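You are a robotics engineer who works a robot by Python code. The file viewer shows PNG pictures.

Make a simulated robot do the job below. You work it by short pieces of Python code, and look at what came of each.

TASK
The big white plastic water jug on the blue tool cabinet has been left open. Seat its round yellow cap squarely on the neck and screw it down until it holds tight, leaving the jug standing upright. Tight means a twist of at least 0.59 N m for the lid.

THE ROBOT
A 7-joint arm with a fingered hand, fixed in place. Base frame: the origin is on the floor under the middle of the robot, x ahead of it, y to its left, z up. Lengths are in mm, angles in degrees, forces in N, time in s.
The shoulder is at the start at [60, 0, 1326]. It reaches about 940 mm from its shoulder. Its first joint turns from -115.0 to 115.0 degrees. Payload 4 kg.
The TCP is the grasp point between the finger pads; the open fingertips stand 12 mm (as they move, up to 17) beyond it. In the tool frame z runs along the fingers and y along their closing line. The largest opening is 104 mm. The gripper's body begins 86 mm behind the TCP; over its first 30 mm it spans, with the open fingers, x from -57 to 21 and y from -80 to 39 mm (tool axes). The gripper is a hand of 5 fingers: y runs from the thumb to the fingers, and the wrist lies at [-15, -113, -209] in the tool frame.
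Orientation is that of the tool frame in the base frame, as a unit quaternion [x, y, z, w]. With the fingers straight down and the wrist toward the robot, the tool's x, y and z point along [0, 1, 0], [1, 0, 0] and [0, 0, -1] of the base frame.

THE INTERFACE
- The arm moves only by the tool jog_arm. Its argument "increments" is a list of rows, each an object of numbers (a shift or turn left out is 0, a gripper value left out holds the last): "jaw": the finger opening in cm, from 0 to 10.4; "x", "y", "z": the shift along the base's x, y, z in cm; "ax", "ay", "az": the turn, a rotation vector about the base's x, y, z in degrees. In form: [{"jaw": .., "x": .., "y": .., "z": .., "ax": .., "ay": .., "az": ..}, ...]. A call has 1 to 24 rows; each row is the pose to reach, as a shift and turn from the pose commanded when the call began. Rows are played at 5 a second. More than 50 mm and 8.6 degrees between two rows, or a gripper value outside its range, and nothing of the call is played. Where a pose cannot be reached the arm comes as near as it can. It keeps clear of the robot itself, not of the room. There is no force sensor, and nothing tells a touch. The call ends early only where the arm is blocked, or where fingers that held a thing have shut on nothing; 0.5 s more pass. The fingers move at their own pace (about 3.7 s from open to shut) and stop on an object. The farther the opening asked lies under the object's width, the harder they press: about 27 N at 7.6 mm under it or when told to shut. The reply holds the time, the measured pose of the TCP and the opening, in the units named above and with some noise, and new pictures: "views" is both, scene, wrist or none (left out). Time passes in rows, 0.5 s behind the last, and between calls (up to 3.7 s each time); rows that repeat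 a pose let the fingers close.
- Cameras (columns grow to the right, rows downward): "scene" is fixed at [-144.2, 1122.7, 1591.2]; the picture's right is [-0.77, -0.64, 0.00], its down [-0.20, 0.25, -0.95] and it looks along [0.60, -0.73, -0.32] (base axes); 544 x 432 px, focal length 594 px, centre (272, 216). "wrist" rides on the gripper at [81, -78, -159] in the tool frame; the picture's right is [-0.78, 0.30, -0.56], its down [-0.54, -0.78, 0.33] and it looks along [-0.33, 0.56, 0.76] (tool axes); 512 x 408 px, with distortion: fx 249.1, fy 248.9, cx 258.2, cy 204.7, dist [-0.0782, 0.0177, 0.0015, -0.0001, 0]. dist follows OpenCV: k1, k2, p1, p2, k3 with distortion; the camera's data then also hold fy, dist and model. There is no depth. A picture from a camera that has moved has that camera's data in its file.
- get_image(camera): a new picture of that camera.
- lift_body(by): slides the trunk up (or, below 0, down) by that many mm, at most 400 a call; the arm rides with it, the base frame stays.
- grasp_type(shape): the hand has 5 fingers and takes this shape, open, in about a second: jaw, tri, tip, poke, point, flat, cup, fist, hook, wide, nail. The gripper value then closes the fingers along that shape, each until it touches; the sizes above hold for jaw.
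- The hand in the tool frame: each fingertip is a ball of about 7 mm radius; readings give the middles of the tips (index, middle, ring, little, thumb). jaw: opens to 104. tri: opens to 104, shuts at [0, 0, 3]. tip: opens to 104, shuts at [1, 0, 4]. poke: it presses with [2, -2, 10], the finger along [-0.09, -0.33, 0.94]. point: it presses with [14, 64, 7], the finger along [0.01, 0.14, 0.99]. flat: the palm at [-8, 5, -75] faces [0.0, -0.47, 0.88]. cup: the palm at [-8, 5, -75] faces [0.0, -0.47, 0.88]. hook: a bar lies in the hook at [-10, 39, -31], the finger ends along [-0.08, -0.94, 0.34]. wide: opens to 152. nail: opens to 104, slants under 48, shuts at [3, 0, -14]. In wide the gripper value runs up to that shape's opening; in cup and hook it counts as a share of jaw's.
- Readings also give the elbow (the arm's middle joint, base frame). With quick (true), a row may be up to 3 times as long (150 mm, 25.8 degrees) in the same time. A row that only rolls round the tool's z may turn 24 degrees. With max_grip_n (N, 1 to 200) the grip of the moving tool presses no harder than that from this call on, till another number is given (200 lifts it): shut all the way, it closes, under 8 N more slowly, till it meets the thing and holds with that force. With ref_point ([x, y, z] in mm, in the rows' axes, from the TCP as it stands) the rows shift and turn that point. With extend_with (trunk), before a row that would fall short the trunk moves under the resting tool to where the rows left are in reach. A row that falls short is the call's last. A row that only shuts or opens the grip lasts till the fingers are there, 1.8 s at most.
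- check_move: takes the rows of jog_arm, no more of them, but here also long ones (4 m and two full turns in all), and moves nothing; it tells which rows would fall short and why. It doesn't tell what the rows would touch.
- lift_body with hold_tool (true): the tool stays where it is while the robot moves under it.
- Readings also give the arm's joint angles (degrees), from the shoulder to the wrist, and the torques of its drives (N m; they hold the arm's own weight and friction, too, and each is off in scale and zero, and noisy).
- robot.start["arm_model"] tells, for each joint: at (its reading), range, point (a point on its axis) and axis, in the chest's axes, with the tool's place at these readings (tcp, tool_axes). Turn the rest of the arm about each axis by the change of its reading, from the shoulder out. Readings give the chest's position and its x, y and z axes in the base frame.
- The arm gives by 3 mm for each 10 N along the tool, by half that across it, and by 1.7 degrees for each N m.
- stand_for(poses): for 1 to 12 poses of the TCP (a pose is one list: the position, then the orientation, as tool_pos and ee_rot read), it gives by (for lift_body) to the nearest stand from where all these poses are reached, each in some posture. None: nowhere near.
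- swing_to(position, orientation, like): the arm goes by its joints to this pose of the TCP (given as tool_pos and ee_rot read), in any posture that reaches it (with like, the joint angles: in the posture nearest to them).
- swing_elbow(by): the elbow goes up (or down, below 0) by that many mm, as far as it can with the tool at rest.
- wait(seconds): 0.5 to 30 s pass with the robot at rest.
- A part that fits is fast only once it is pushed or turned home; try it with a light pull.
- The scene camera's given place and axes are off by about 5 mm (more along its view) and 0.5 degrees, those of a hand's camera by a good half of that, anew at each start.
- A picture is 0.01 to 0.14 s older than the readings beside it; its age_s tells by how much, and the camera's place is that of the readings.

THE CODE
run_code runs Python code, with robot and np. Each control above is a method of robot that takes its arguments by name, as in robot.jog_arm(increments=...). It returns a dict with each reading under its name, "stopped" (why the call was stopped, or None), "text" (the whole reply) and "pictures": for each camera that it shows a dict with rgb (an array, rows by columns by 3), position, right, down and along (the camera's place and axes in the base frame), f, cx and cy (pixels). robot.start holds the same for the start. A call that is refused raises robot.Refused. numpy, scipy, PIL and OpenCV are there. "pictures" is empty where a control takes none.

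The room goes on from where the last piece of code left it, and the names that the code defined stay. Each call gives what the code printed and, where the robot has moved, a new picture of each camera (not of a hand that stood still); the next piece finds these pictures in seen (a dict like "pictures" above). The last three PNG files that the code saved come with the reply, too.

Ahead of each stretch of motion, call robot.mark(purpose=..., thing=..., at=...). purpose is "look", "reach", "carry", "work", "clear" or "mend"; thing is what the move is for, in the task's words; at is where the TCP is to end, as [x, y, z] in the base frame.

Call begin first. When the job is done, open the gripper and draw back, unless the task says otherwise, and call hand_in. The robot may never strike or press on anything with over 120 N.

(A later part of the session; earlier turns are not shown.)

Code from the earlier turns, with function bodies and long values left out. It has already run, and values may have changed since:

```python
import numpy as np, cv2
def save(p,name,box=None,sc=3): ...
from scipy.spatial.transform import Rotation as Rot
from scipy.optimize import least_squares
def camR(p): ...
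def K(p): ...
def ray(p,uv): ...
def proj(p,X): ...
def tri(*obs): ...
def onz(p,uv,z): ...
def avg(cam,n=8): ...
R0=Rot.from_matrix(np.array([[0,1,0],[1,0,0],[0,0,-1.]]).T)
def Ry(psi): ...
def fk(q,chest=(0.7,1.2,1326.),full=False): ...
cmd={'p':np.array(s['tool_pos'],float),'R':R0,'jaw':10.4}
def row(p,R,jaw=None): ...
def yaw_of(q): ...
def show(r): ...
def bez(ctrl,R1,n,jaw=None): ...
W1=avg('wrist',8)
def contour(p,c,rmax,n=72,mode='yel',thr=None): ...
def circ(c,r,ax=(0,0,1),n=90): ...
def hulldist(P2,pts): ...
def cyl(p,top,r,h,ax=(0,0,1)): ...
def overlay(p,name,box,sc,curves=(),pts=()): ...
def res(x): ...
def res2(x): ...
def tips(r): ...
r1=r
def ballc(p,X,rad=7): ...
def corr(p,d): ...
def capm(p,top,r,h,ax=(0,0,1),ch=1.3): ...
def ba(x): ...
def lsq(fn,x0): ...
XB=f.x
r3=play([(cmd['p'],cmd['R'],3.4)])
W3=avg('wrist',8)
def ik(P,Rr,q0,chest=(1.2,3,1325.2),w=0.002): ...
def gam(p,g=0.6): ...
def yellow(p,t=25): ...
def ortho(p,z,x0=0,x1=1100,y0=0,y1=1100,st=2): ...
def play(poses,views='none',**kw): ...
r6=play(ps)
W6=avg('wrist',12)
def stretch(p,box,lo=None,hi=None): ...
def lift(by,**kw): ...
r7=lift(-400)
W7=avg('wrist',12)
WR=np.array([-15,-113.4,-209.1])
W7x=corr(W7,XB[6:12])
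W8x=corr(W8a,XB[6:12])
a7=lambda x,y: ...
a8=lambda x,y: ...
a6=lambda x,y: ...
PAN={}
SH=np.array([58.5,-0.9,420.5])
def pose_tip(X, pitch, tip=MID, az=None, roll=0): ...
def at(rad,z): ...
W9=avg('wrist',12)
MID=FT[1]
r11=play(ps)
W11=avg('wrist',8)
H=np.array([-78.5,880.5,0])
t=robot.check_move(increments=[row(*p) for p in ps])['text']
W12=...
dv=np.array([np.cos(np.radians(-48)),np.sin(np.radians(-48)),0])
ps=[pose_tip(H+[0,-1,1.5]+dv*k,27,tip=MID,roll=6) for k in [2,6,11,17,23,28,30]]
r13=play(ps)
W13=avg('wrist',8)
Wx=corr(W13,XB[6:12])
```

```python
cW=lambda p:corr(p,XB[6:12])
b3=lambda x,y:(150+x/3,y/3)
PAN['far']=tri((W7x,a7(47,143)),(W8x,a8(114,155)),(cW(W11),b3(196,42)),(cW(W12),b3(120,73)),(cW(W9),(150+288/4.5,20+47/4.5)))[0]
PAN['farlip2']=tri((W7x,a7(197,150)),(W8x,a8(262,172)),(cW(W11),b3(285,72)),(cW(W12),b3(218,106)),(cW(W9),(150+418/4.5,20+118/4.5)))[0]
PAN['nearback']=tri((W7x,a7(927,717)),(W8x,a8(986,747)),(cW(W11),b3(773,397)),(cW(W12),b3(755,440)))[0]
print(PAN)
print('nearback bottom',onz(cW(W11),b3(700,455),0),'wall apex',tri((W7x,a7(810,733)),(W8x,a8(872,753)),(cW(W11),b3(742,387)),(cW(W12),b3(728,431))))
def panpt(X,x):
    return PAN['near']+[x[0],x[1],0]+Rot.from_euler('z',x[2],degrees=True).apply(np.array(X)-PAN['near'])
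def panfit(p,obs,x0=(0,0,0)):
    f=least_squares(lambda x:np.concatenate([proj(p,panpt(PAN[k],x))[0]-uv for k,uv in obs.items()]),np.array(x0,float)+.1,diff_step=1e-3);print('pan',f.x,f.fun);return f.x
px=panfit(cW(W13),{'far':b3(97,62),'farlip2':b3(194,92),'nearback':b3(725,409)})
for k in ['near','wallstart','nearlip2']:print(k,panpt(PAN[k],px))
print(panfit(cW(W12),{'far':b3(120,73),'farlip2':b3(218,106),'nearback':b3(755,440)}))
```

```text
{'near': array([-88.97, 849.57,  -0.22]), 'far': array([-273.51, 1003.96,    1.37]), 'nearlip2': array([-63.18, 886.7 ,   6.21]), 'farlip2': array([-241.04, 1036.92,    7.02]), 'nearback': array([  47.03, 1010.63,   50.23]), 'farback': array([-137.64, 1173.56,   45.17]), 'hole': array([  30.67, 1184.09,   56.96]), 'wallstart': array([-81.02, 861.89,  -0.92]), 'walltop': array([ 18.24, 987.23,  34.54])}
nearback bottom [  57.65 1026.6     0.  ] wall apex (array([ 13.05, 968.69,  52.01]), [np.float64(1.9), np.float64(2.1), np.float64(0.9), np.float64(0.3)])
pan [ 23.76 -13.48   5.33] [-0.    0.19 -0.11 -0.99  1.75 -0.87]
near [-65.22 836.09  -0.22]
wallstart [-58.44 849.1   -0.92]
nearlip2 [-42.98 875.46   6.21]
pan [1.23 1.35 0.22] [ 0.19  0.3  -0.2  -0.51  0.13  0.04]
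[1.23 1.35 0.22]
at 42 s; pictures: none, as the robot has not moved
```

```python
H=np.array([-74.5,880,0]);u=H-SH;u[2]=0;u/=np.linalg.norm(u)
cur=cmd['p']+cmd['R'].apply(MID)
ps=[pose_tip(X,pt,tip=MID,roll=ro) for X,pt,ro in [(cur+[0,0,10],27,6),(cur+[-2,2,22],28,5),(H+[3,-10,28],29,4),(H+[0,-1,23],30,3),(H+[0,0,14],30,3),(H-1*u+[0,0,6],30,3),(H-4*u+[0,0,-3],31,3),(H-8*u+[0,0,-10],32,3)]]
print([np.linalg.norm(P+Rr.apply(WR)-SH).round(1) for P,Rr in ps])
t=robot.check_move(increments=[row(*p) for p in ps])['text'];print(t)
if t.startswith('every'):
    robot.mark(purpose='mend',thing='dustpan with the yellow cap',at=[float(v) for v in ps[-1][0]])
    dv=np.array([np.cos(np.radians(-78)),np.sin(np.radians(-78)),0])
    ps+=[pose_tip(H-8*u+[0,0,-10]+dv*k,32,tip=MID,roll=3) for k in [4,10,17,24,31,37,40]]
    r14=play(ps);print(tips(r14))
    W14=avg('wrist',8);Wx=corr(W14,XB[6:12]);Wx['rgb']=gam(W14)
    overlay(Wx,'a.png',(150,0,512,280),3,ballc(Wx,tips(r14)),proj(Wx,[panpt(X,px) for X in PAN.values()]))
```

```text
[np.float64(666.7), np.float64(664.2), np.float64(674.4), np.float64(685.6), np.float64(689.9), np.float64(692.0), np.float64(693.4), np.float64(693.2)]
every row is in reach
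fingertips at the last pose, as now bent (base frame): [[-95.0, 860.0, -3.0], [-74.0, 872.0, -8.0], [-51.0, 866.0, -6.0], [-26.0, 845.0, 2.0], [-119.0, 814.0, 13.0]]
time_s: 49.6
tool_pos: [-68.6, 739.0, -32.3]
ee_rot: [-0.058, 0.993, 0.1, -0.022]
grip_width: 0.1
shape: flat
fingertips: [[11.6, 93.2, -20.5], [-8.2, 105.2, -19.1], [-36.4, 95.1, -21.8], [-55.5, 76.8, -36.5], [40.9, 57.4, -46.7]]
joint angles: [-102.0, 93.8, -8.8, 41.6, -34.5, -4.9, 46.3]
joint torques: [0.65, -12.43, -1.18, 0.59, 0.03, 1.69, 0.23]
elbow: [-12.4, 341.0, 397.1]
joints allow a turn about the tool's z of: [0.0, 0.0]
trunk travel left (down, up): [0.0, 990.0]
chest position: [-1.1, -0.0, 420.0]
chest axes: [[1.0, -0.0001, 0.0003], [0.0001, 1.0, -0.0017], [-0.0003, 0.0017, 1.0]]
STOP None dpos [-2.74  9.52 12.  ] drot [2.83 0.08 0.68]
[[ -89.3   824.3     6.89]
 [ -71.06  838.62    7.3 ]
 [ -41.81  831.64    7.01]
 [ -20.02  813.23   17.1 ]
 [-112.96  780.82   26.28]]
at 50 s; pictures: scene, wrist, a.png
```

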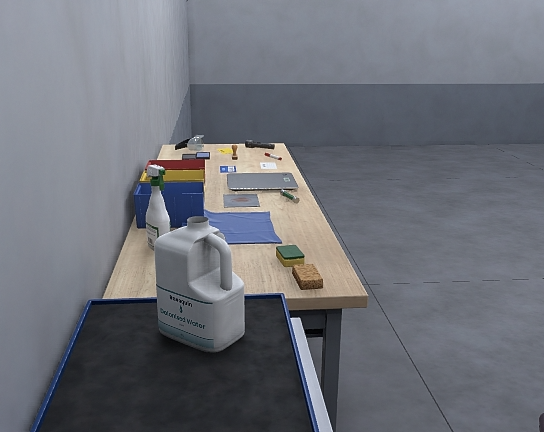

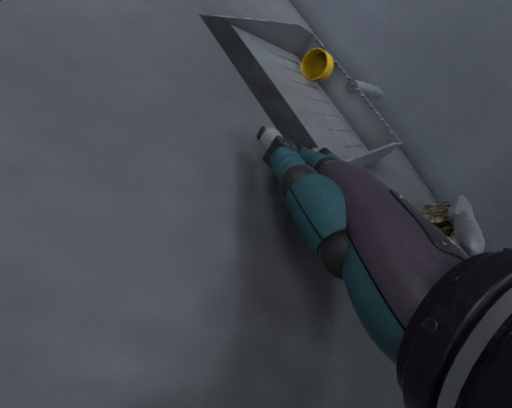

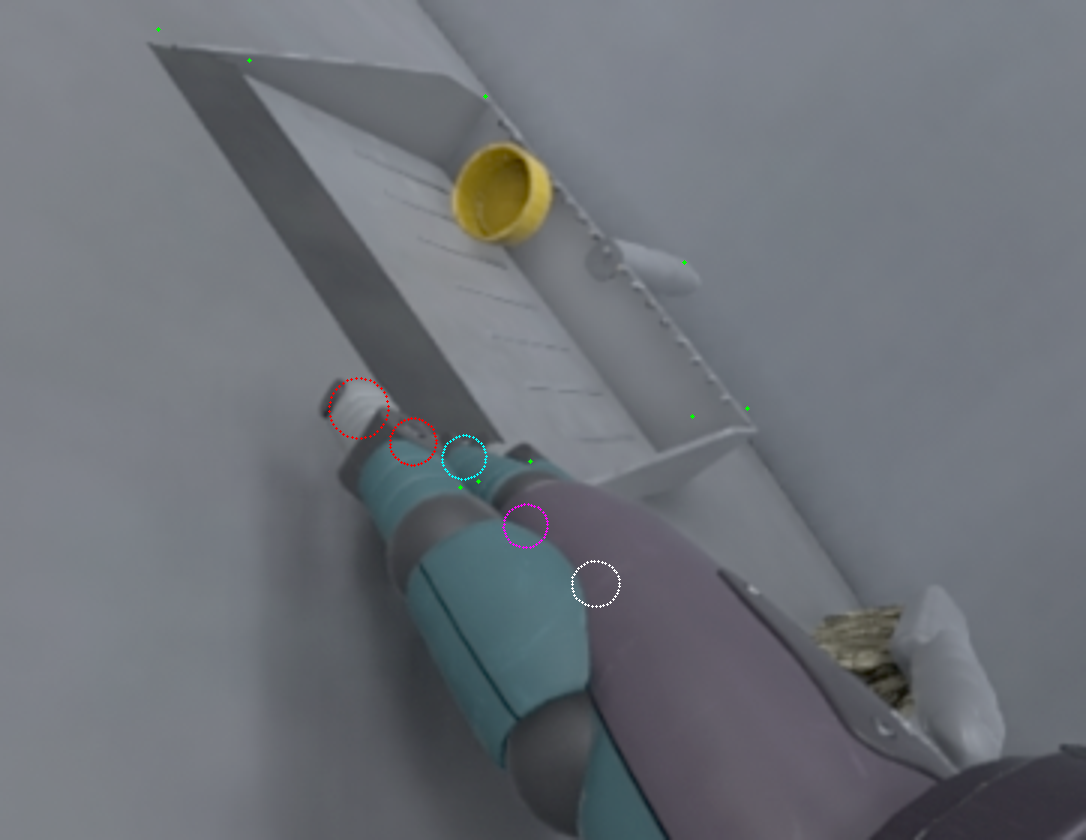

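```python
px=panfit(cW(W14),{'far':b3(146,42),'farlip2':b3(245,75),'nearback':b3(756,429)},px)
for k in ['near','wallstart','nearlip2']:X=panpt(PAN[k],px);print(k,X,np.hypot(*(X-SH)[:2]))
def inpan(X,px):
    a=np.radians(50+px[2]);d=np.atleast_2d(X)-panpt(PAN['near'],px)
    return np.c_[d[:,:2]@[np.cos(a),np.sin(a)],d[:,:2]@[-np.sin(a),np.cos(a)],d[:,2]]
def frompan(v,px):
    a=np.radians(50+px[2]);o=panpt(PAN['near'],px)
    return np.array([o[0]+v[0]*np.cos(a)-v[1]*np.sin(a),o[1]+v[0]*np.sin(a)+v[1]*np.cos(a),v[2]])
print(inpan(tips(r14),px))
save(stretch(W14,(190,0,410,180)),'a.png',None,5.5)
```

```text
pan [ 33.8  -30.38   6.79] [ 0.51  0.33 -0.68 -0.83  1.05 -0.26]
near [-55.18 819.2   -0.22] 827.9361274150166
wallstart [-48.73 832.37  -0.92] 840.1424660991752
nearlip2 [-33.95 859.12   6.21] 864.9707088801081
[[-14.42  31.35   7.11]
 [  7.55  23.93   7.52]
 [ 17.73  -4.37   7.23]
 [ 14.26 -32.68  17.32]
 [-63.76  27.33  26.5 ]]
at 50 s; pictures: a.png
```

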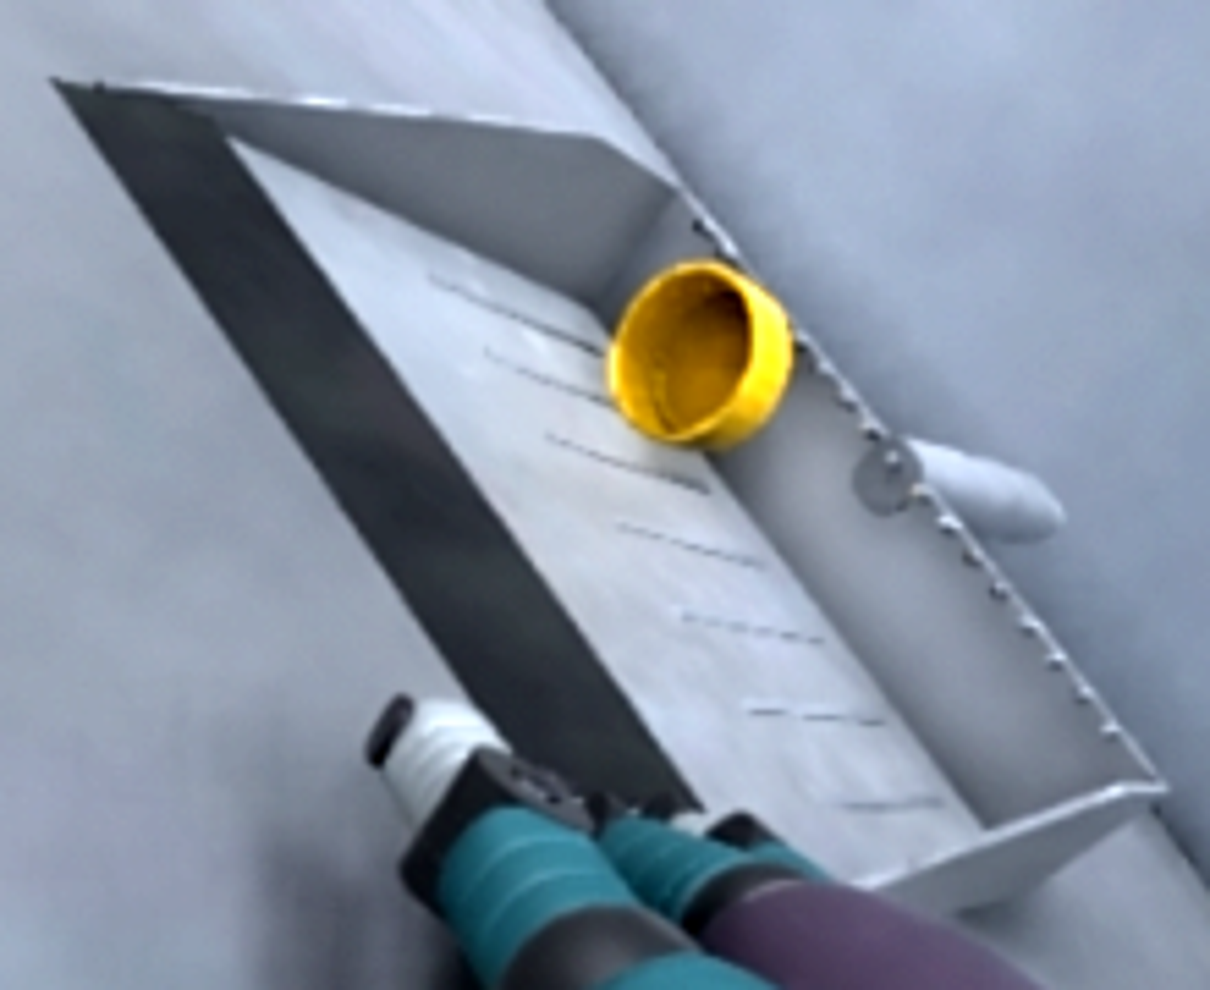

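```python
H=frompan([47,41,0],px);u=H-SH;u[2]=0;print(np.linalg.norm(u));u/=np.linalg.norm(u)
cur=cmd['p']+cmd['R'].apply(MID)
ps=[pose_tip(X,pt,tip=MID,roll=ro) for X,pt,ro in [(cur+6*u+[0,0,17],32,3),(cur+12*u+[0,0,34],31,3),(H-18*u+[0,0,32],30,3),(H-3*u+[0,0,27],30,3),(H+[0,0,16],30,3),(H-1*u+[0,0,7],30,3),(H-4*u+[0,0,-3],31,3)]]
dv=np.array([np.cos(np.radians(-82)),np.sin(np.radians(-82)),0])
ps+=[pose_tip(H-4*u+[0,0,-7]+dv*k,32+k/10,tip=MID,roll=3) for k in [4,10,18,27,37,47,57,66,72,75]]
print([np.linalg.norm(P+Rr.apply(WR)-SH).round(1) for P,Rr in ps])
t=robot.check_move(increments=[row(*p) for p in ps])['text'];print(t)
if t.startswith('every'):
    robot.mark(purpose='mend',thing='dustpan with the yellow cap',at=[float(v) for v in ps[-1][0]])
    r15=play(ps);print(tips(r15))
    W15=avg('wrist',8);Wx=corr(W15,XB[6:12]);Wx['rgb']=gam(W15)
    overlay(Wx,'a.png',(150,0,512,280),3,ballc(Wx,tips(r15)),proj(Wx,[panpt(X,px) for X in PAN.values()]))
```

```text
890.3059918319051
[np.float64(655.4), np.float64(653.5), np.float64(665.9), np.float64(681.7), np.float64(688.6), np.float64(691.1), np.float64(692.9), np.float64(691.8), np.float64(686.8), np.float64(680.2), np.float64(672.8), np.float64(664.7), np.float64(656.6), np.float64(648.7), np.float64(641.6), np.float64(636.9), np.float64(634.6)]
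every row is in reach
fingertips at the last pose, as now bent (base frame): [[-75.0, 788.0, -3.0], [-56.0, 801.0, -6.0], [-27.0, 794.0, -4.0], [-6.0, 777.0, 9.0], [-100.0, 749.0, 23.0]]
time_s: 53.6
tool_pos: [-54.3, 704.5, -19.9]
ee_rot: [-0.048, 0.998, 0.028, -0.015]
grip_width: 96.0
shape: flat
fingertips: [[12.1, 96.2, -24.0], [-9.2, 110.5, -24.2], [-31.8, 98.4, -25.6], [-55.5, 76.8, -36.5], [40.9, 57.4, -46.7]]
joint angles: [-96.8, 86.7, 2.9, 50.7, -40.8, 2.9, 40.9]
joint torques: [-0.71, -13.75, 0.06, 0.97, 0.06, 1.58, 0.14]
elbow: [16.8, 345.2, 439.4]
joints allow a turn about the tool's z of: [10.0, -10.0]
trunk travel left (down, up): [0.0, 990.0]
chest position: [-1.1, 0.3, 420.1]
chest axes: [[1.0, 0.0, 0.0003], [0.0, 1.0, -0.002], [-0.0003, 0.002, 1.0]]
STOP None dpos [-0.2   8.8   7.76] drot [ 2.01 -0.01  0.19]
[[-74.7  797.63   9.9 ]
 [-54.86 813.89  10.34]
 [-31.18 803.97  10.43]
 [ -5.19 784.2   19.42]
 [-98.92 755.05  31.11]]
at 54 s; pictures: scene, wrist, a.png
```

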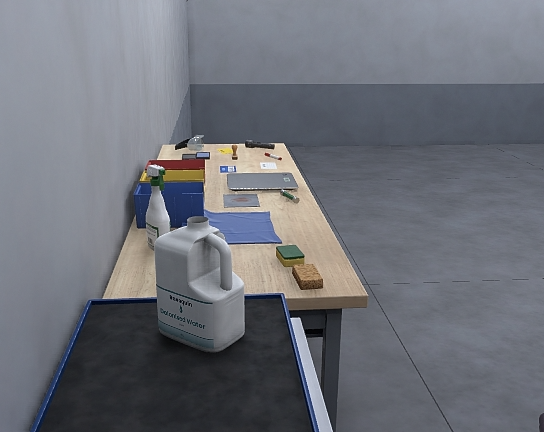

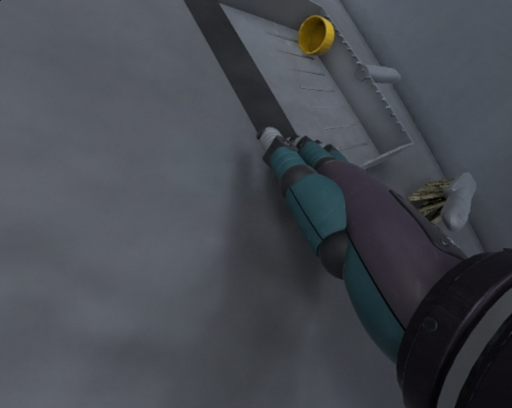

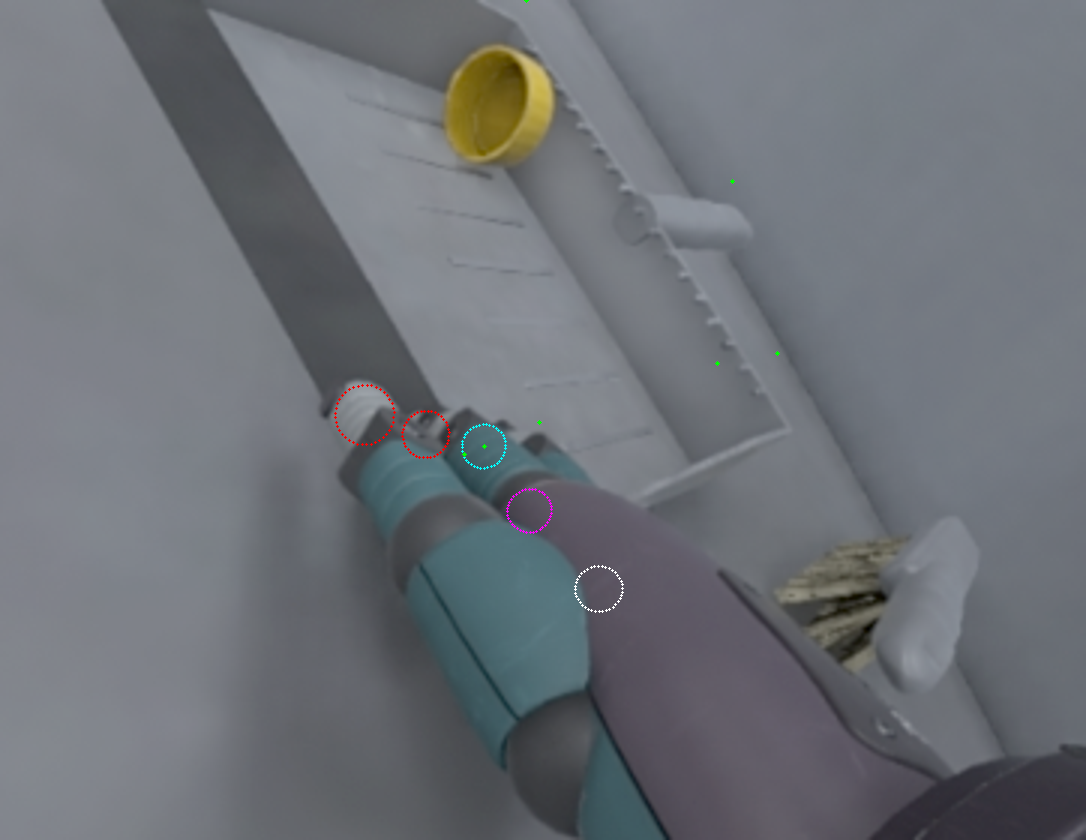

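```python
px=panfit(cW(W15),{'farlip2':b3(206,9),'nearback':b3(790,430)},px)
print(inpan(tips(r15),px));X=panpt(PAN['near'],px);print(X,np.hypot(*(X-SH)[:2]))
c=onz(cW(W15),yellow(W15)[0][0],26);print(c,inpan(c,px),np.hypot(*(c-SH)[:2]))
```

```text
pan [ 37.65 -97.34   7.11] [-0.09 -0.21  0.55 -0.1 ]
[[ 25.42  44.28  10.12]
 [ 49.85  36.45  10.56]
 [ 54.38  11.18  10.65]
 [ 51.9  -21.38  19.64]
 [-23.49  41.49  31.33]]
[-51.32 752.24  -0.22] 761.1013279512304
[-117.38 1023.88   26.  ] [[192.22 202.99  26.22]] 1039.7653227297765
at 54 s; pictures: none, as the robot has not moved
```

```python
cur=cmd['p']+cmd['R'].apply(MID);print(cur)
az0=np.degrees(np.arctan2(cur[1]-SH[1],cur[0]-SH[0]));print(az0)
end=np.array([-92,505,-4.]);mid=np.array([-88,690,-6.])
n=22;ps=[]
for i in range(1,n+1):
    t=i/n;e=0.4*t+0.6*(3*t*t-2*t**3)
    X=(1-e)**2*cur+2*e*(1-e)*mid+e*e*end
    ps.append(pose_tip(X,39.5+12.5*e,tip=MID,roll=3,az=az0+3*e))
print(ps[-1][0]+ps[-1][1].apply(WR))
t=robot.check_move(increments=[row(*p) for p in ps])['text'];print(t)
if t.startswith('every'):
    robot.mark(purpose='mend',thing='dustpan with the yellow cap',at=[float(v) for v in ps[-1][0]])
    r16=play(ps);print(tips(r16))
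    W16=avg('wrist',8);save(gam(W16),'a.png',None,2.2)
```

```text
[-52.75 802.74  -7.  ]
97.88138058395035
[-58.15 328.9  225.53]
every row is in reach
fingertips at the last pose, as now bent (base frame): [[-114.0, 493.0, 5.0], [-94.0, 510.0, 2.0], [-71.0, 502.0, 4.0], [-45.0, 485.0, 19.0], [-137.0, 456.0, 35.0]]
time_s: 60.4
tool_pos: [-93.6, 403.9, 5.6]
ee_rot: [-0.068, 0.995, -0.075, -0.006]
grip_width: 0.1
shape: flat
fingertips: [[11.6, 95.9, -25.0], [-12.0, 106.3, -19.6], [-32.9, 98.0, -23.6], [-55.5, 76.8, -36.5], [40.9, 57.4, -46.7]]
joint angles: [-88.8, 67.3, 23.2, 111.1, 35.2, -31.7, -40.5]
joint torques: [-0.85, -9.23, 1.66, 4.37, 0.41, 1.79, -0.01]
elbow: [70.0, 323.5, 555.0]
joints allow a turn about the tool's z of: [70.0, -210.0]
trunk travel left (down, up): [0.0, 990.0]
chest position: [-1.1, 0.1, 419.7]
chest axes: [[1.0, 0.0, 0.0001], [0.0, 1.0, -0.0016], [-0.0001, 0.0016, 1.0]]
STOP None dpos [-6.22  7.79  6.87] drot [ 2.63  0.47 -0.32]
[[-118.11  500.03   16.34]
 [ -96.15  512.57    8.94]
 [ -74.31  507.85   13.66]
 [ -49.01  492.06   29.06]
 [-141.85  461.63   44.16]]
at 61 s; pictures: scene, wrist, a.png
```

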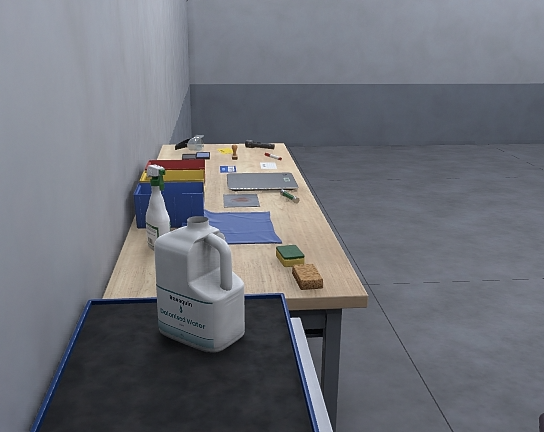

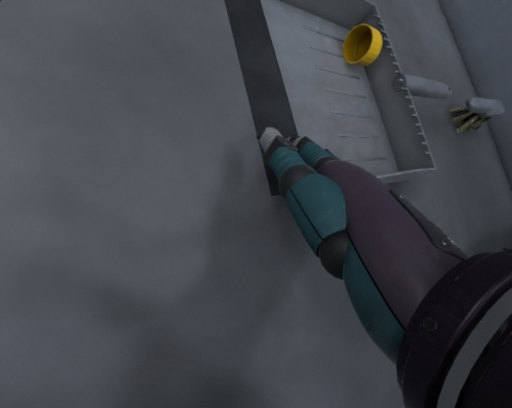

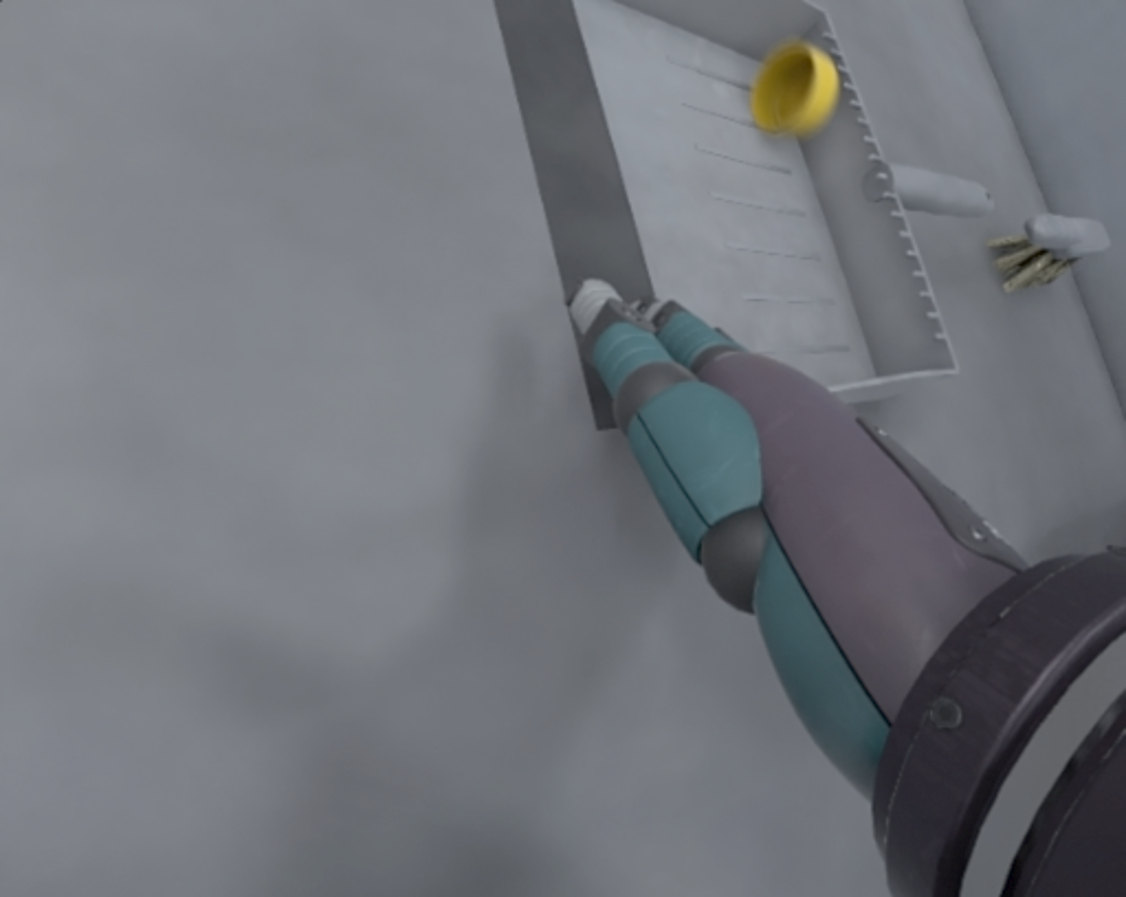

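```python
for i in range(3):
    p=robot.get_image(camera='wrist')['pictures']['wrist'];print(yellow(p))
W16=avg('wrist',8)
px=panfit(cW(W16),{'near':(597/2.2,430/2.2),'nearback':(959/2.2,371/2.2)},px)
c=onz(cW(W16),yellow(W16)[0][0],26);print(c,inpan(c,px),np.hypot(*(c-SH)[:2]))
print('brush',proj(cW(W16),[76,787.6,80])*2.2)
save(stretch(W16,(300,0,460,130)),'a.png',None,7)
```

```text
[(array([389.2, 126.8]), np.int32(1330))]
[(array([389.8, 127.9]), np.int32(1380))]
[(array([389.9, 128.8]), np.int32(1341))]
pan [ -13.42 -395.32   -2.43] [-0.14  0.03  0.36 -0.12]
[-21.07 626.65  26.  ] [[182.11  56.31  26.22]] 632.5753988292553
brush [[1055.24  222.56]]
at 65 s; pictures: a.png
```

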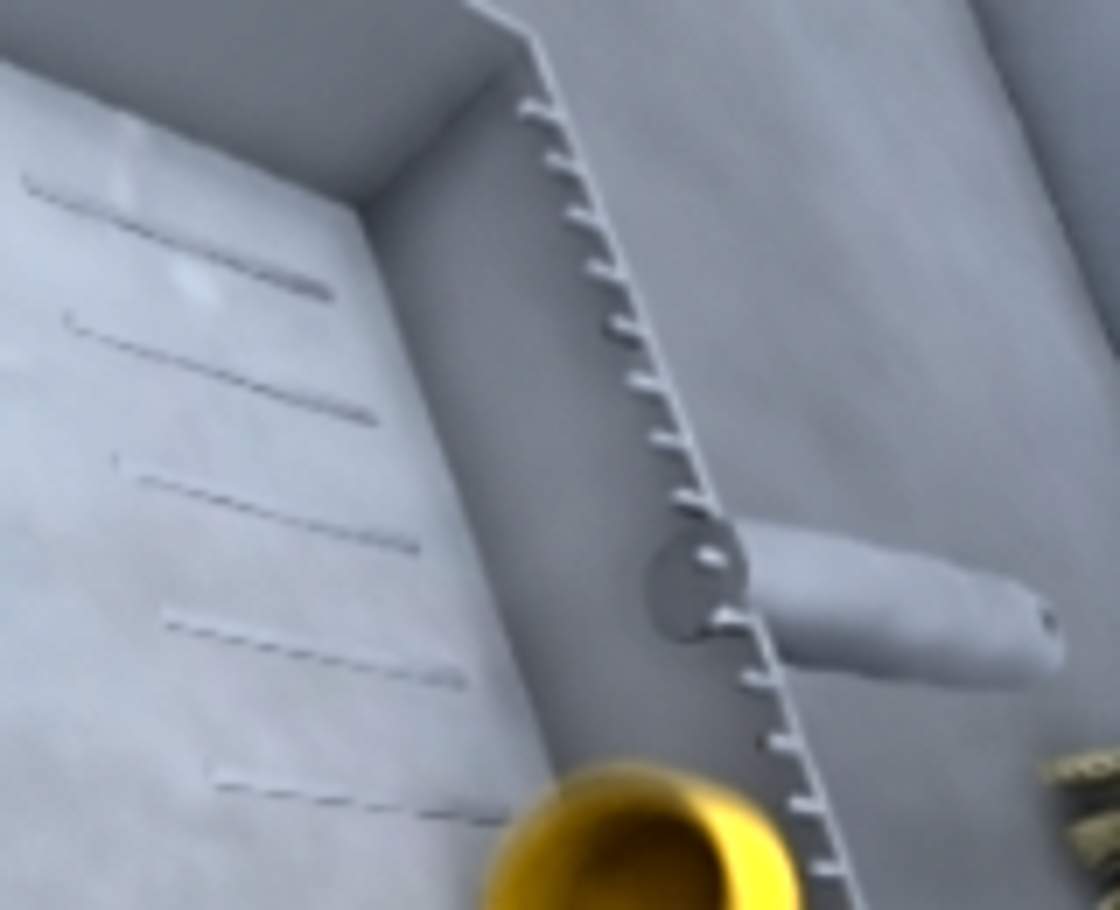

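```python
p=robot.get_image(camera='wrist')['pictures']['wrist'];print(yellow(p))
tgt=frompan([120,45,125],px);print(tgt)
robot.mark(purpose='mend',thing='yellow cap',at=[float(v) for v in tgt])
ps=bez([cmd['p']+[0,10,90],tgt],Ry(50+px[2]),11)
t=robot.check_move(increments=[row(*p) for p in ps])['text'];print(t)
if t.startswith('every'):
    r=play(ps)
    r17=robot.grasp_type(shape='tri');show(r17);cmd['jaw']=10.4
```

```text
[(array([397.2, 155.9]), np.int32(1236))]
[-54.64 573.18 125.  ]
every row is in reach
fingertips at the last pose, as now bent (base frame): [[1.0, 652.0, 151.0], [24.0, 645.0, 145.0], [35.0, 624.0, 150.0], [36.0, 593.0, 162.0], [-48.0, 644.0, 173.0]]
time_s: 69.6
tool_pos: [-54.5, 575.7, 125.6]
ee_rot: [0.36, 0.933, -0.001, 0.0]
grip_width: 0.1
shape: flat
fingertips: [[11.6, 95.9, -25.0], [-9.4, 105.6, -19.8], [-32.9, 98.0, -23.6], [-55.5, 76.8, -36.5], [40.9, 57.4, -46.7]]
joint angles: [-97.1, 59.3, 19.8, 84.0, 101.1, -47.8, -61.1]
joint torques: [-0.19, -19.66, 1.79, -5.49, -0.61, -0.56, 0.04]
elbow: [22.2, 298.4, 600.1]
joints allow a turn about the tool's z of: [110.0, -200.0]
trunk travel left (down, up): [0.0, 990.0]
chest position: [-0.6, 1.7, 420.2]
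chest axes: [[1.0, 0.0, 0.0005], [0.0, 1.0, -0.0026], [-0.0005, 0.0026, 1.0]]
STOP None dpos [0.14 2.52 0.6 ] drot [-0.11  0.04  0.23]
time_s: 70.5
tool_pos: [-54.8, 575.7, 126.0]
ee_rot: [0.36, 0.933, -0.001, 0.0]
grip_width: 100.0
shape: tri
fingertips: [[9.3, 60.0, 2.1], [-8.9, 60.7, 3.8], [-24.9, -8.1, -50.9], [-37.2, -7.9, -56.4], [9.3, -50.6, 4.4]]
joint angles: [-97.1, 59.2, 19.8, 84.0, 101.1, -47.9, -61.1]
joint torques: [-0.16, -19.54, 1.9, -4.99, -0.57, -0.49, 0.05]
elbow: [24.7, 298.5, 599.1]
trunk travel left (down, up): [0.0, 990.0]
chest position: [-0.6, 1.7, 420.2]
chest axes: [[1.0, 0.0, 0.0005], [0.0, 1.0, -0.0026], [-0.0005, 0.0026, 1.0]]
STOP None dpos [-0.16  2.52  1.  ] drot [-0.11  0.04  0.23]
at 70 s; pictures: scene, wrist
```

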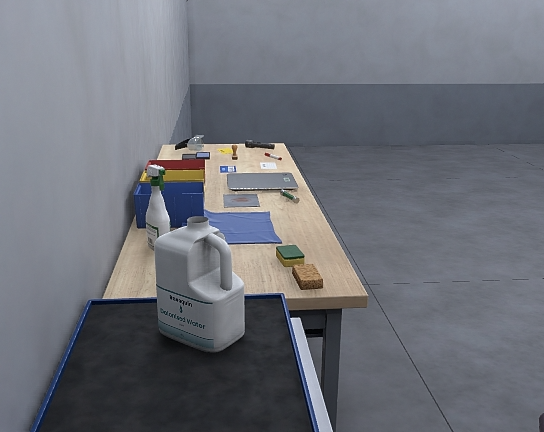

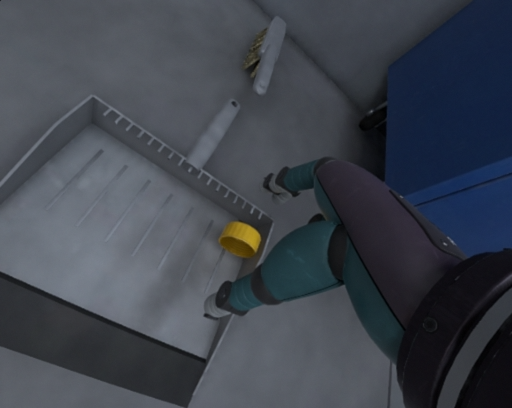

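```python
W17=avg('wrist',10);Wx=cW(W17)
px=panfit(Wx,{'nearback':(274.5,221.5),'farback':(94,95),'near':(187,408)},px)
def axv(az,el): az,el=np.radians([az,el]);return np.array([np.cos(az)*np.cos(el),np.sin(az)*np.cos(el),np.sin(el)])
def bigyellow(p): return max(yellow(p),key=lambda t:t[1])[0]
c2=contour(W17,bigyellow(W17),30)
RC,HC=23.7,22.0
fn=lambda x:hulldist(capm(Wx,x[:3]+11*axv(x[3],x[4]),RC,HC,axv(x[3],x[4])),c2)/0.5
f=lsq(fn,np.r_[onz(Wx,bigyellow(W17),26),48,0]);print(f.x,f.sd,f.fun.std(),inpan(f.x[:3],px))
x=f.x;CE=x.copy();Wx['rgb']=gam(W17)
overlay(Wx,'a.png',(185,160,315,330),6,[capm(Wx,x[:3]+11*axv(x[3],x[4]),RC,HC,axv(x[3],x[4]))]+ballc(Wx,tips(r17)[[0,1,4]]),c2)
```

```text
pan [ -13.14 -401.36   -2.84] [ 1.28  1.57 -0.8  -0.98  0.11 -0.62]
[ -1.42 594.98  27.58  45.43  -0.84] [0.79 0.16 1.19 0.65 0.61] 0.5241260872657192 [[176.08  25.97  27.81]]
at 70 s; pictures: a.png
```

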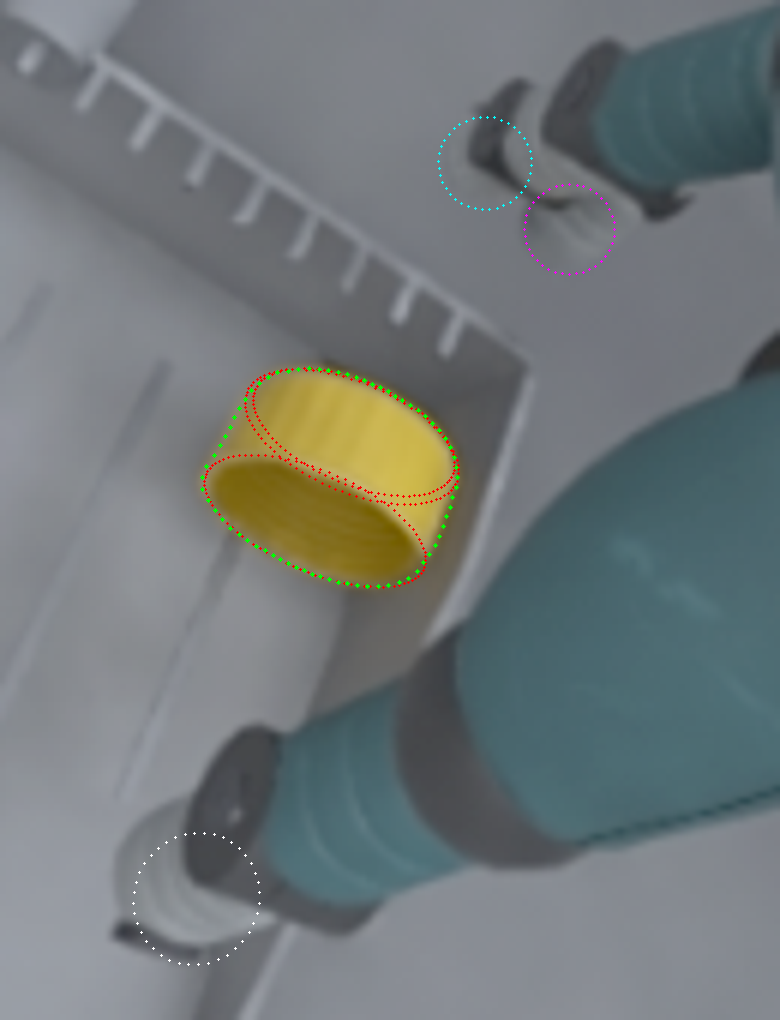

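```python
PS=46.0;A=axv(PS,0);B=axv(PS+90,0);Z=np.array([0,0,1.])
FM=np.array([0,59.5,3.0])
C0=np.r_[CE[:2],0]
off=np.array([0,2.3,0.8])
def fpose(da,z,db=0.5): return (C0+da*A+db*B+z*Z-Ry(PS).apply(FM)-off,Ry(PS))
P=fpose(18,60)[0]
robot.mark(purpose='mend',thing='yellow cap',at=[float(v) for v in P])
r18=play(bez([P+[0,0,35],P],Ry(PS),6,jaw=10.4))
W18=avg('wrist',8);Wx=cW(W18);Wx['rgb']=gam(W18);x=CE
T=tips(r18);print(np.c_[(T-C0)@A,(T-C0)@B,T[:,2]])
overlay(Wx,'a.png',(185,130,335,350),5,[capm(Wx,x[:3]+11*axv(x[3],x[4]),RC,HC,axv(x[3],x[4]))]+ballc(Wx,T[[0,1,4]]))
```

```text
time_s: 72.2
tool_pos: [-31.3, 564.4, 63.4]
ee_rot: [0.376, 0.927, 0.002, 0.0]
grip_width: 99.8
shape: tri
fingertips: [[9.5, 58.9, 2.6], [-9.1, 59.1, 4.0], [-24.7, -6.8, -54.7], [-35.8, -8.1, -62.4], [0.3, -60.2, 1.0]]
joint angles: [-98.6, 65.6, 14.6, 84.4, 95.4, -43.5, -51.2]
joint torques: [-0.71, -19.04, 1.31, -4.6, -0.6, -0.49, 0.09]
elbow: [11.9, 315.5, 567.4]
joints allow a turn about the tool's z of: [120.0, -220.0]
trunk travel left (down, up): [0.0, 990.0]
chest position: [-0.7, 1.2, 421.6]
chest axes: [[1.0, 0.0, 0.0005], [0.0, 1.0, -0.0027], [-0.0005, 0.0027, 1.0]]
STOP None dpos [-0.69  1.22  1.2 ] drot [ 0.21 -0.09 -0.16]
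[[  16.18    9.59   61.03]
 [  16.33   -9.01   59.61]
 [ -49.83  -24.51  118.04]
 [ -51.18  -35.62  125.72]
 [-102.95    0.72   62.18]]
at 72 s; pictures: scene, wrist, a.png
```

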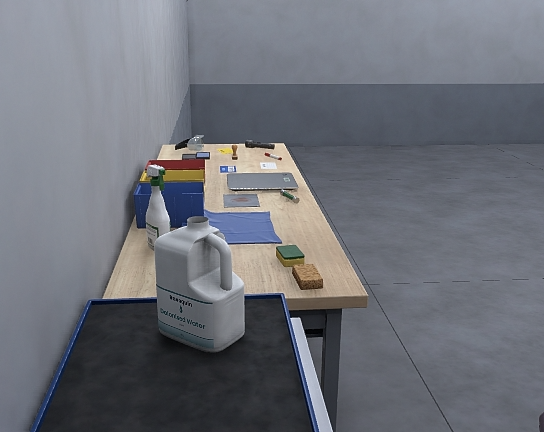

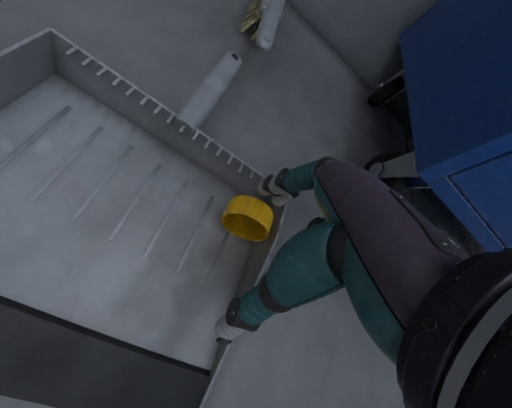

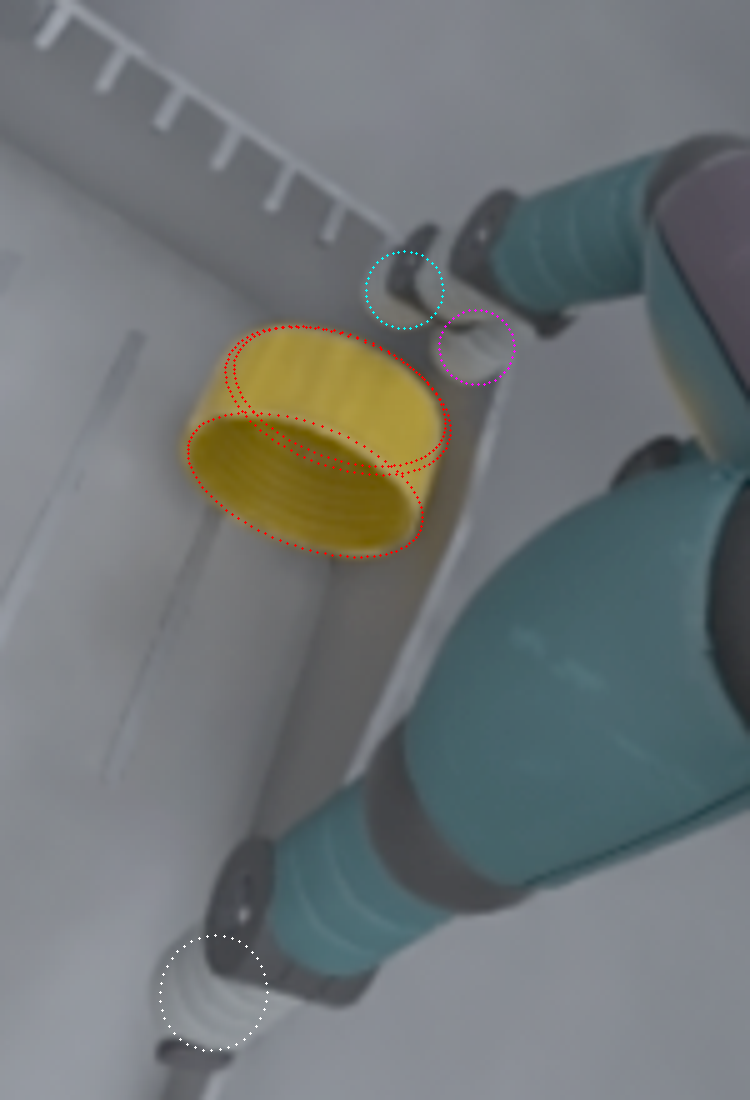

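```python
ps=[fpose(*v) for v in [(19.5,55),(17.5,50.5),(12,50.5),(4,52),(-6,52.5),(-16,51),(-24,49),(-28,49)]]
robot.mark(purpose='mend',thing='yellow cap',at=[float(v) for v in ps[-1][0]])
r19=play(ps)
```

```text
time_s: 74.2
tool_pos: [-64.1, 531.0, 51.7]
ee_rot: [0.377, 0.926, 0.002, -0.001]
grip_width: 99.2
shape: tri
fingertips: [[8.7, 57.1, 1.9], [-9.1, 59.1, 4.0], [-24.7, -6.8, -54.7], [-35.8, -8.1, -62.4], [0.3, -60.2, 1.0]]
joint angles: [-97.7, 67.1, 22.1, 88.1, 88.8, -50.4, -44.1]
joint torques: [0.0, -19.49, 2.85, -3.39, -0.59, -0.75, 0.02]
elbow: [16.6, 319.3, 556.8]
joints allow a turn about the tool's z of: [290.0, -240.0]
trunk travel left (down, up): [0.0, 990.0]
chest position: [-0.2, 1.2, 419.3]
chest axes: [[1.0, 0.0, 0.0005], [0.0, 1.0, -0.0026], [-0.0005, 0.0026, 1.0]]
STOP None dpos [-1.54  0.91  0.5 ] drot [ 0.26  0.02 -0.31]
at 74 s; pictures: scene, wrist
```

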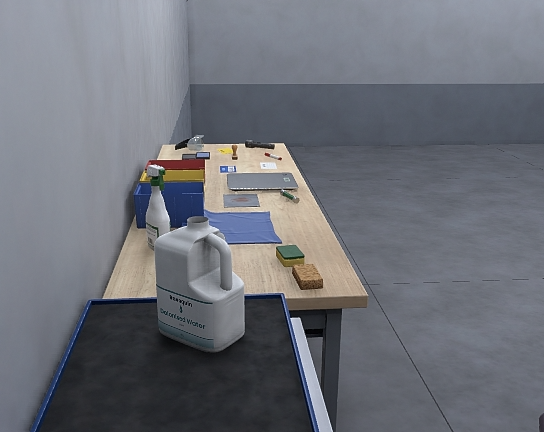

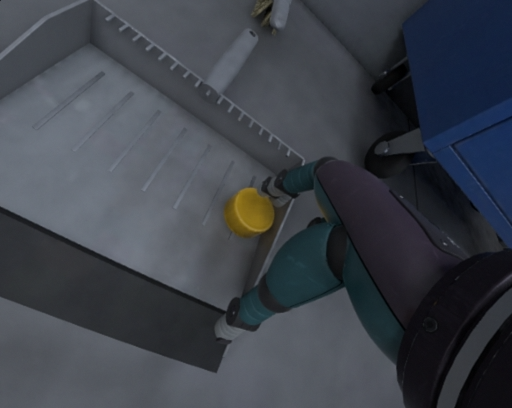

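```python
W19=avg('wrist',10);Wx=cW(W19)
def fitcap(p,x0,free_tilt=False,rmax=42,zfix=None):
    c=contour(p,bigyellow(p),rmax,n=120);Wx=cW(p);keep=np.ones(len(c),bool);x=np.array(x0,float)
    def mod(x):
        top=np.r_[x[:2],zfix] if zfix is not None else x[:3]
        return capm(Wx,top,RC,HC,(np.radians(x[3]),np.radians(x[4]),1) if free_tilt else (0,0,1))
    for thr in [1.5,1.0,0.7,0.6,0.6]:
        f=lsq(lambda x:hulldist(mod(x),c[keep])/0.5,x);x=f.x;keep=hulldist(mod(x),c)>-thr
    print('cap',x,f.sd,keep.sum(),(f.fun.std()*.5).round(2));return x,mod(x),c[keep]
x,m,c=fitcap(W19,onz(Wx,(254,210),25.5));print(inpan(x,px))
x2,m,c=fitcap(W19,x[:2],zfix=26.0)
CF=np.r_[x2,26.0]
P=CF+[0,0,-7.5]-0.6*A-np.array([-1.0,1.0,0.7])
robot.mark(purpose='mend',thing='yellow cap',at=[float(v) for v in P])
r20=play(bez([P+[0,0,38],P+[0,0,30],P],Ry(PS),8,jaw=6.2))
W20=avg('wrist',8);x,m,c=fitcap(W20,CF);Wx=cW(W20);Wx['rgb']=gam(W20)
print('in tool',Rot.from_quat(r20['ee_rot']).inv().apply(x[:3]-r20['tool_pos']))
overlay(Wx,'a.png',(185,160,315,330),6,[m]+ballc(Wx,tips(r20)[[0,1,4]]),c)
```

```text
cap [-25.7  567.44  23.56] [0.3  0.1  0.41] 99 0.22
[[139.38  25.05  23.78]]
cap [-27.43 566.91] [0.09 0.08] 96 0.17
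time_s: 76.3
tool_pos: [-27.5, 566.8, 17.4]
ee_rot: [0.377, 0.926, 0.002, -0.001]
grip_width: 58.5
shape: tri
fingertips: [[7.7, 37.0, 4.2], [-9.3, 36.1, 4.3], [-25.0, -6.8, -55.7], [-37.1, -7.2, -62.6], [0.4, -35.4, 2.9]]
joint angles: [-94.3, 73.0, 20.3, 80.7, 86.6, -46.8, -48.0]
joint torques: [-0.69, -19.5, 2.02, -3.8, -0.6, -0.64, 0.07]
elbow: [34.8, 335.3, 521.5]
joints allow a turn about the tool's z of: [100.0, -190.0]
trunk travel left (down, up): [0.0, 990.0]
chest position: [-0.2, 1.2, 419.3]
chest axes: [[1.0, 0.0, 0.0004], [0.0, 1.0, -0.0027], [-0.0004, 0.0027, 1.0]]
STOP None dpos [-0.65  1.32 -0.4 ] drot [ 0.26  0.02 -0.31]
cap [-26.39 568.36  23.8 ] [0.21 0.07 0.34] 85 0.19
in tool [ 0.31  1.91 -6.39]
at 76 s; pictures: scene, wrist, a.png
```

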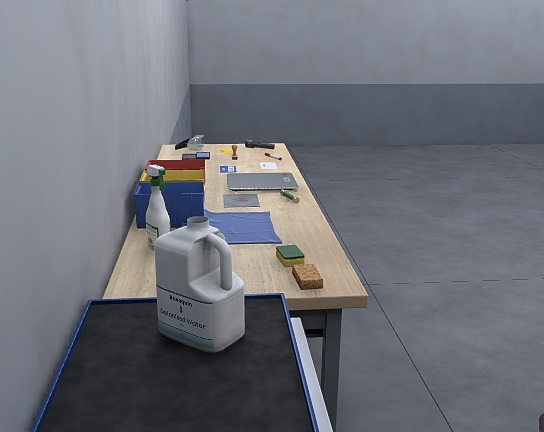

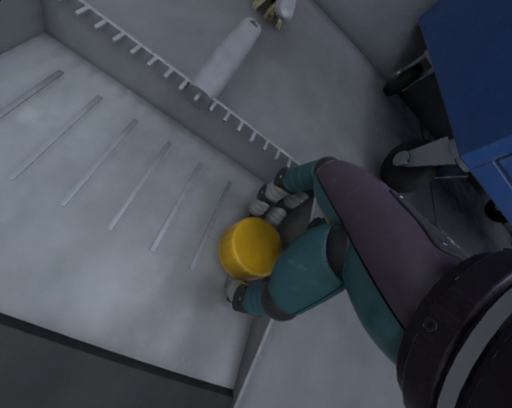

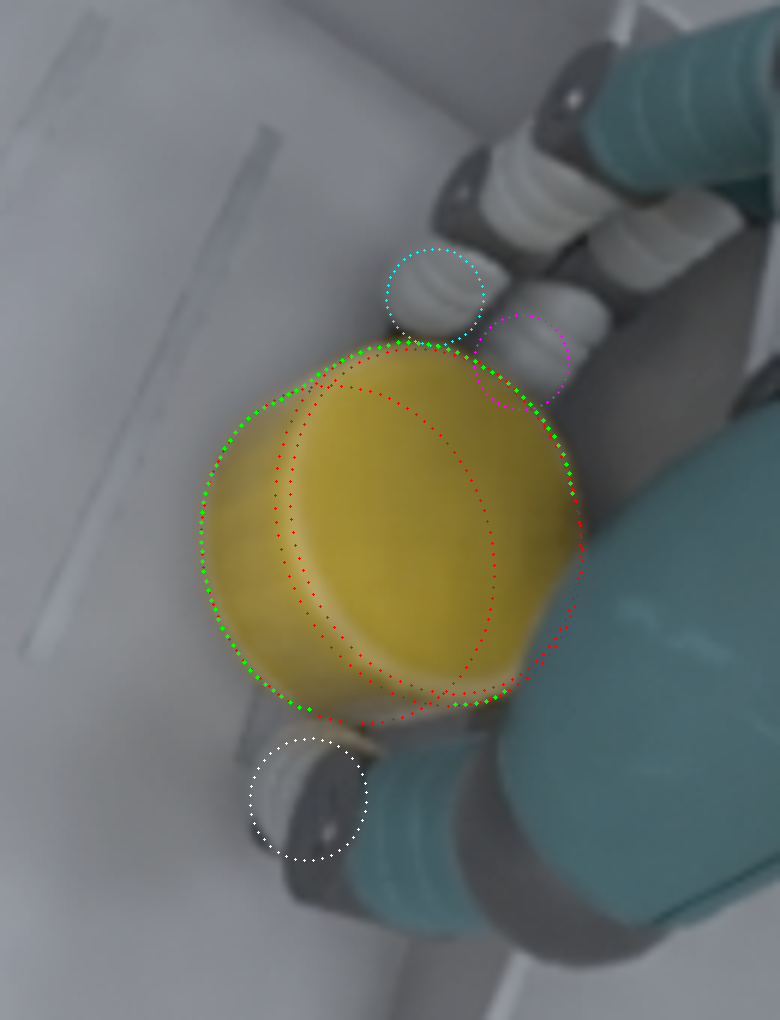

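```python
def capintool(n=6,tilt=True,name=None):
    p=avg('wrist',n)
    # camera in the tool frame
    q=dict(p);q['position']=CAMP;q['right'],q['down'],q['along']=CAMR.T
    x,m,c=fitcap(q,[0,0,6.5,0,0] if tilt else [0,0,6.5],free_tilt=tilt)
    if name: q['rgb']=gam(p);overlay(q,name,(195,185,305,320),7,[m],c)
    return x
# camera mount expressed in a frame with the tool's y, x and up (= base axes at yaw 0)
mm=[(r1,W1),(r3,W3),(r17,W17),(r18,W18),(r20,W20),(r7,W7),(r6,W6)]
CAMP=np.mean([(R0*Rot.from_quat(r['ee_rot']).inv()).apply(p['position']-r['tool_pos']) for r,p in mm],0)
CAMR=Rot.concatenate([R0*Rot.from_quat(r['ee_rot']).inv()*Rot.from_matrix(camR(p)) for r,p in mm]).mean().as_matrix()
print(CAMP)
robot.mark(purpose='mend',thing='yellow cap',at=[float(v) for v in cmd['p']])
r21=play([(cmd['p'],cmd['R'],0.0)],max_grip_n=4)
x=capintool(name='a.png')
```

```text
[-78.79  81.06 159.35]
time_s: 77.9
tool_pos: [-27.6, 566.6, 17.3]
ee_rot: [0.377, 0.926, 0.002, -0.001]
grip_width: 42.0
shape: tri
fingertips: [[8.8, 26.0, 3.7], [-8.8, 27.1, 3.4], [-25.1, -7.0, -59.6], [-35.7, -9.0, -65.5], [-0.1, -29.9, 3.6]]
joint angles: [-94.3, 73.0, 20.3, 80.7, 86.6, -46.8, -48.0]
joint torques: [-0.5, -19.31, 1.89, -4.1, -0.57, -0.48, 0.06]
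elbow: [34.8, 335.3, 521.5]
joints allow a turn about the tool's z of: [100.0, -190.0]
trunk travel left (down, up): [0.0, 990.0]
chest position: [-0.2, 1.2, 419.3]
chest axes: [[1.0, 0.0, 0.0004], [0.0, 1.0, -0.0027], [-0.0004, 0.0027, 1.0]]
STOP None dpos [-0.75  1.12 -0.5 ] drot [ 0.26  0.02 -0.31]
cap [-0.1   0.18  3.68 -2.19  1.03] [0.21 0.22 0.57 1.48 1.1 ] 87 0.21
at 78 s; pictures: scene, wrist, a.png
```

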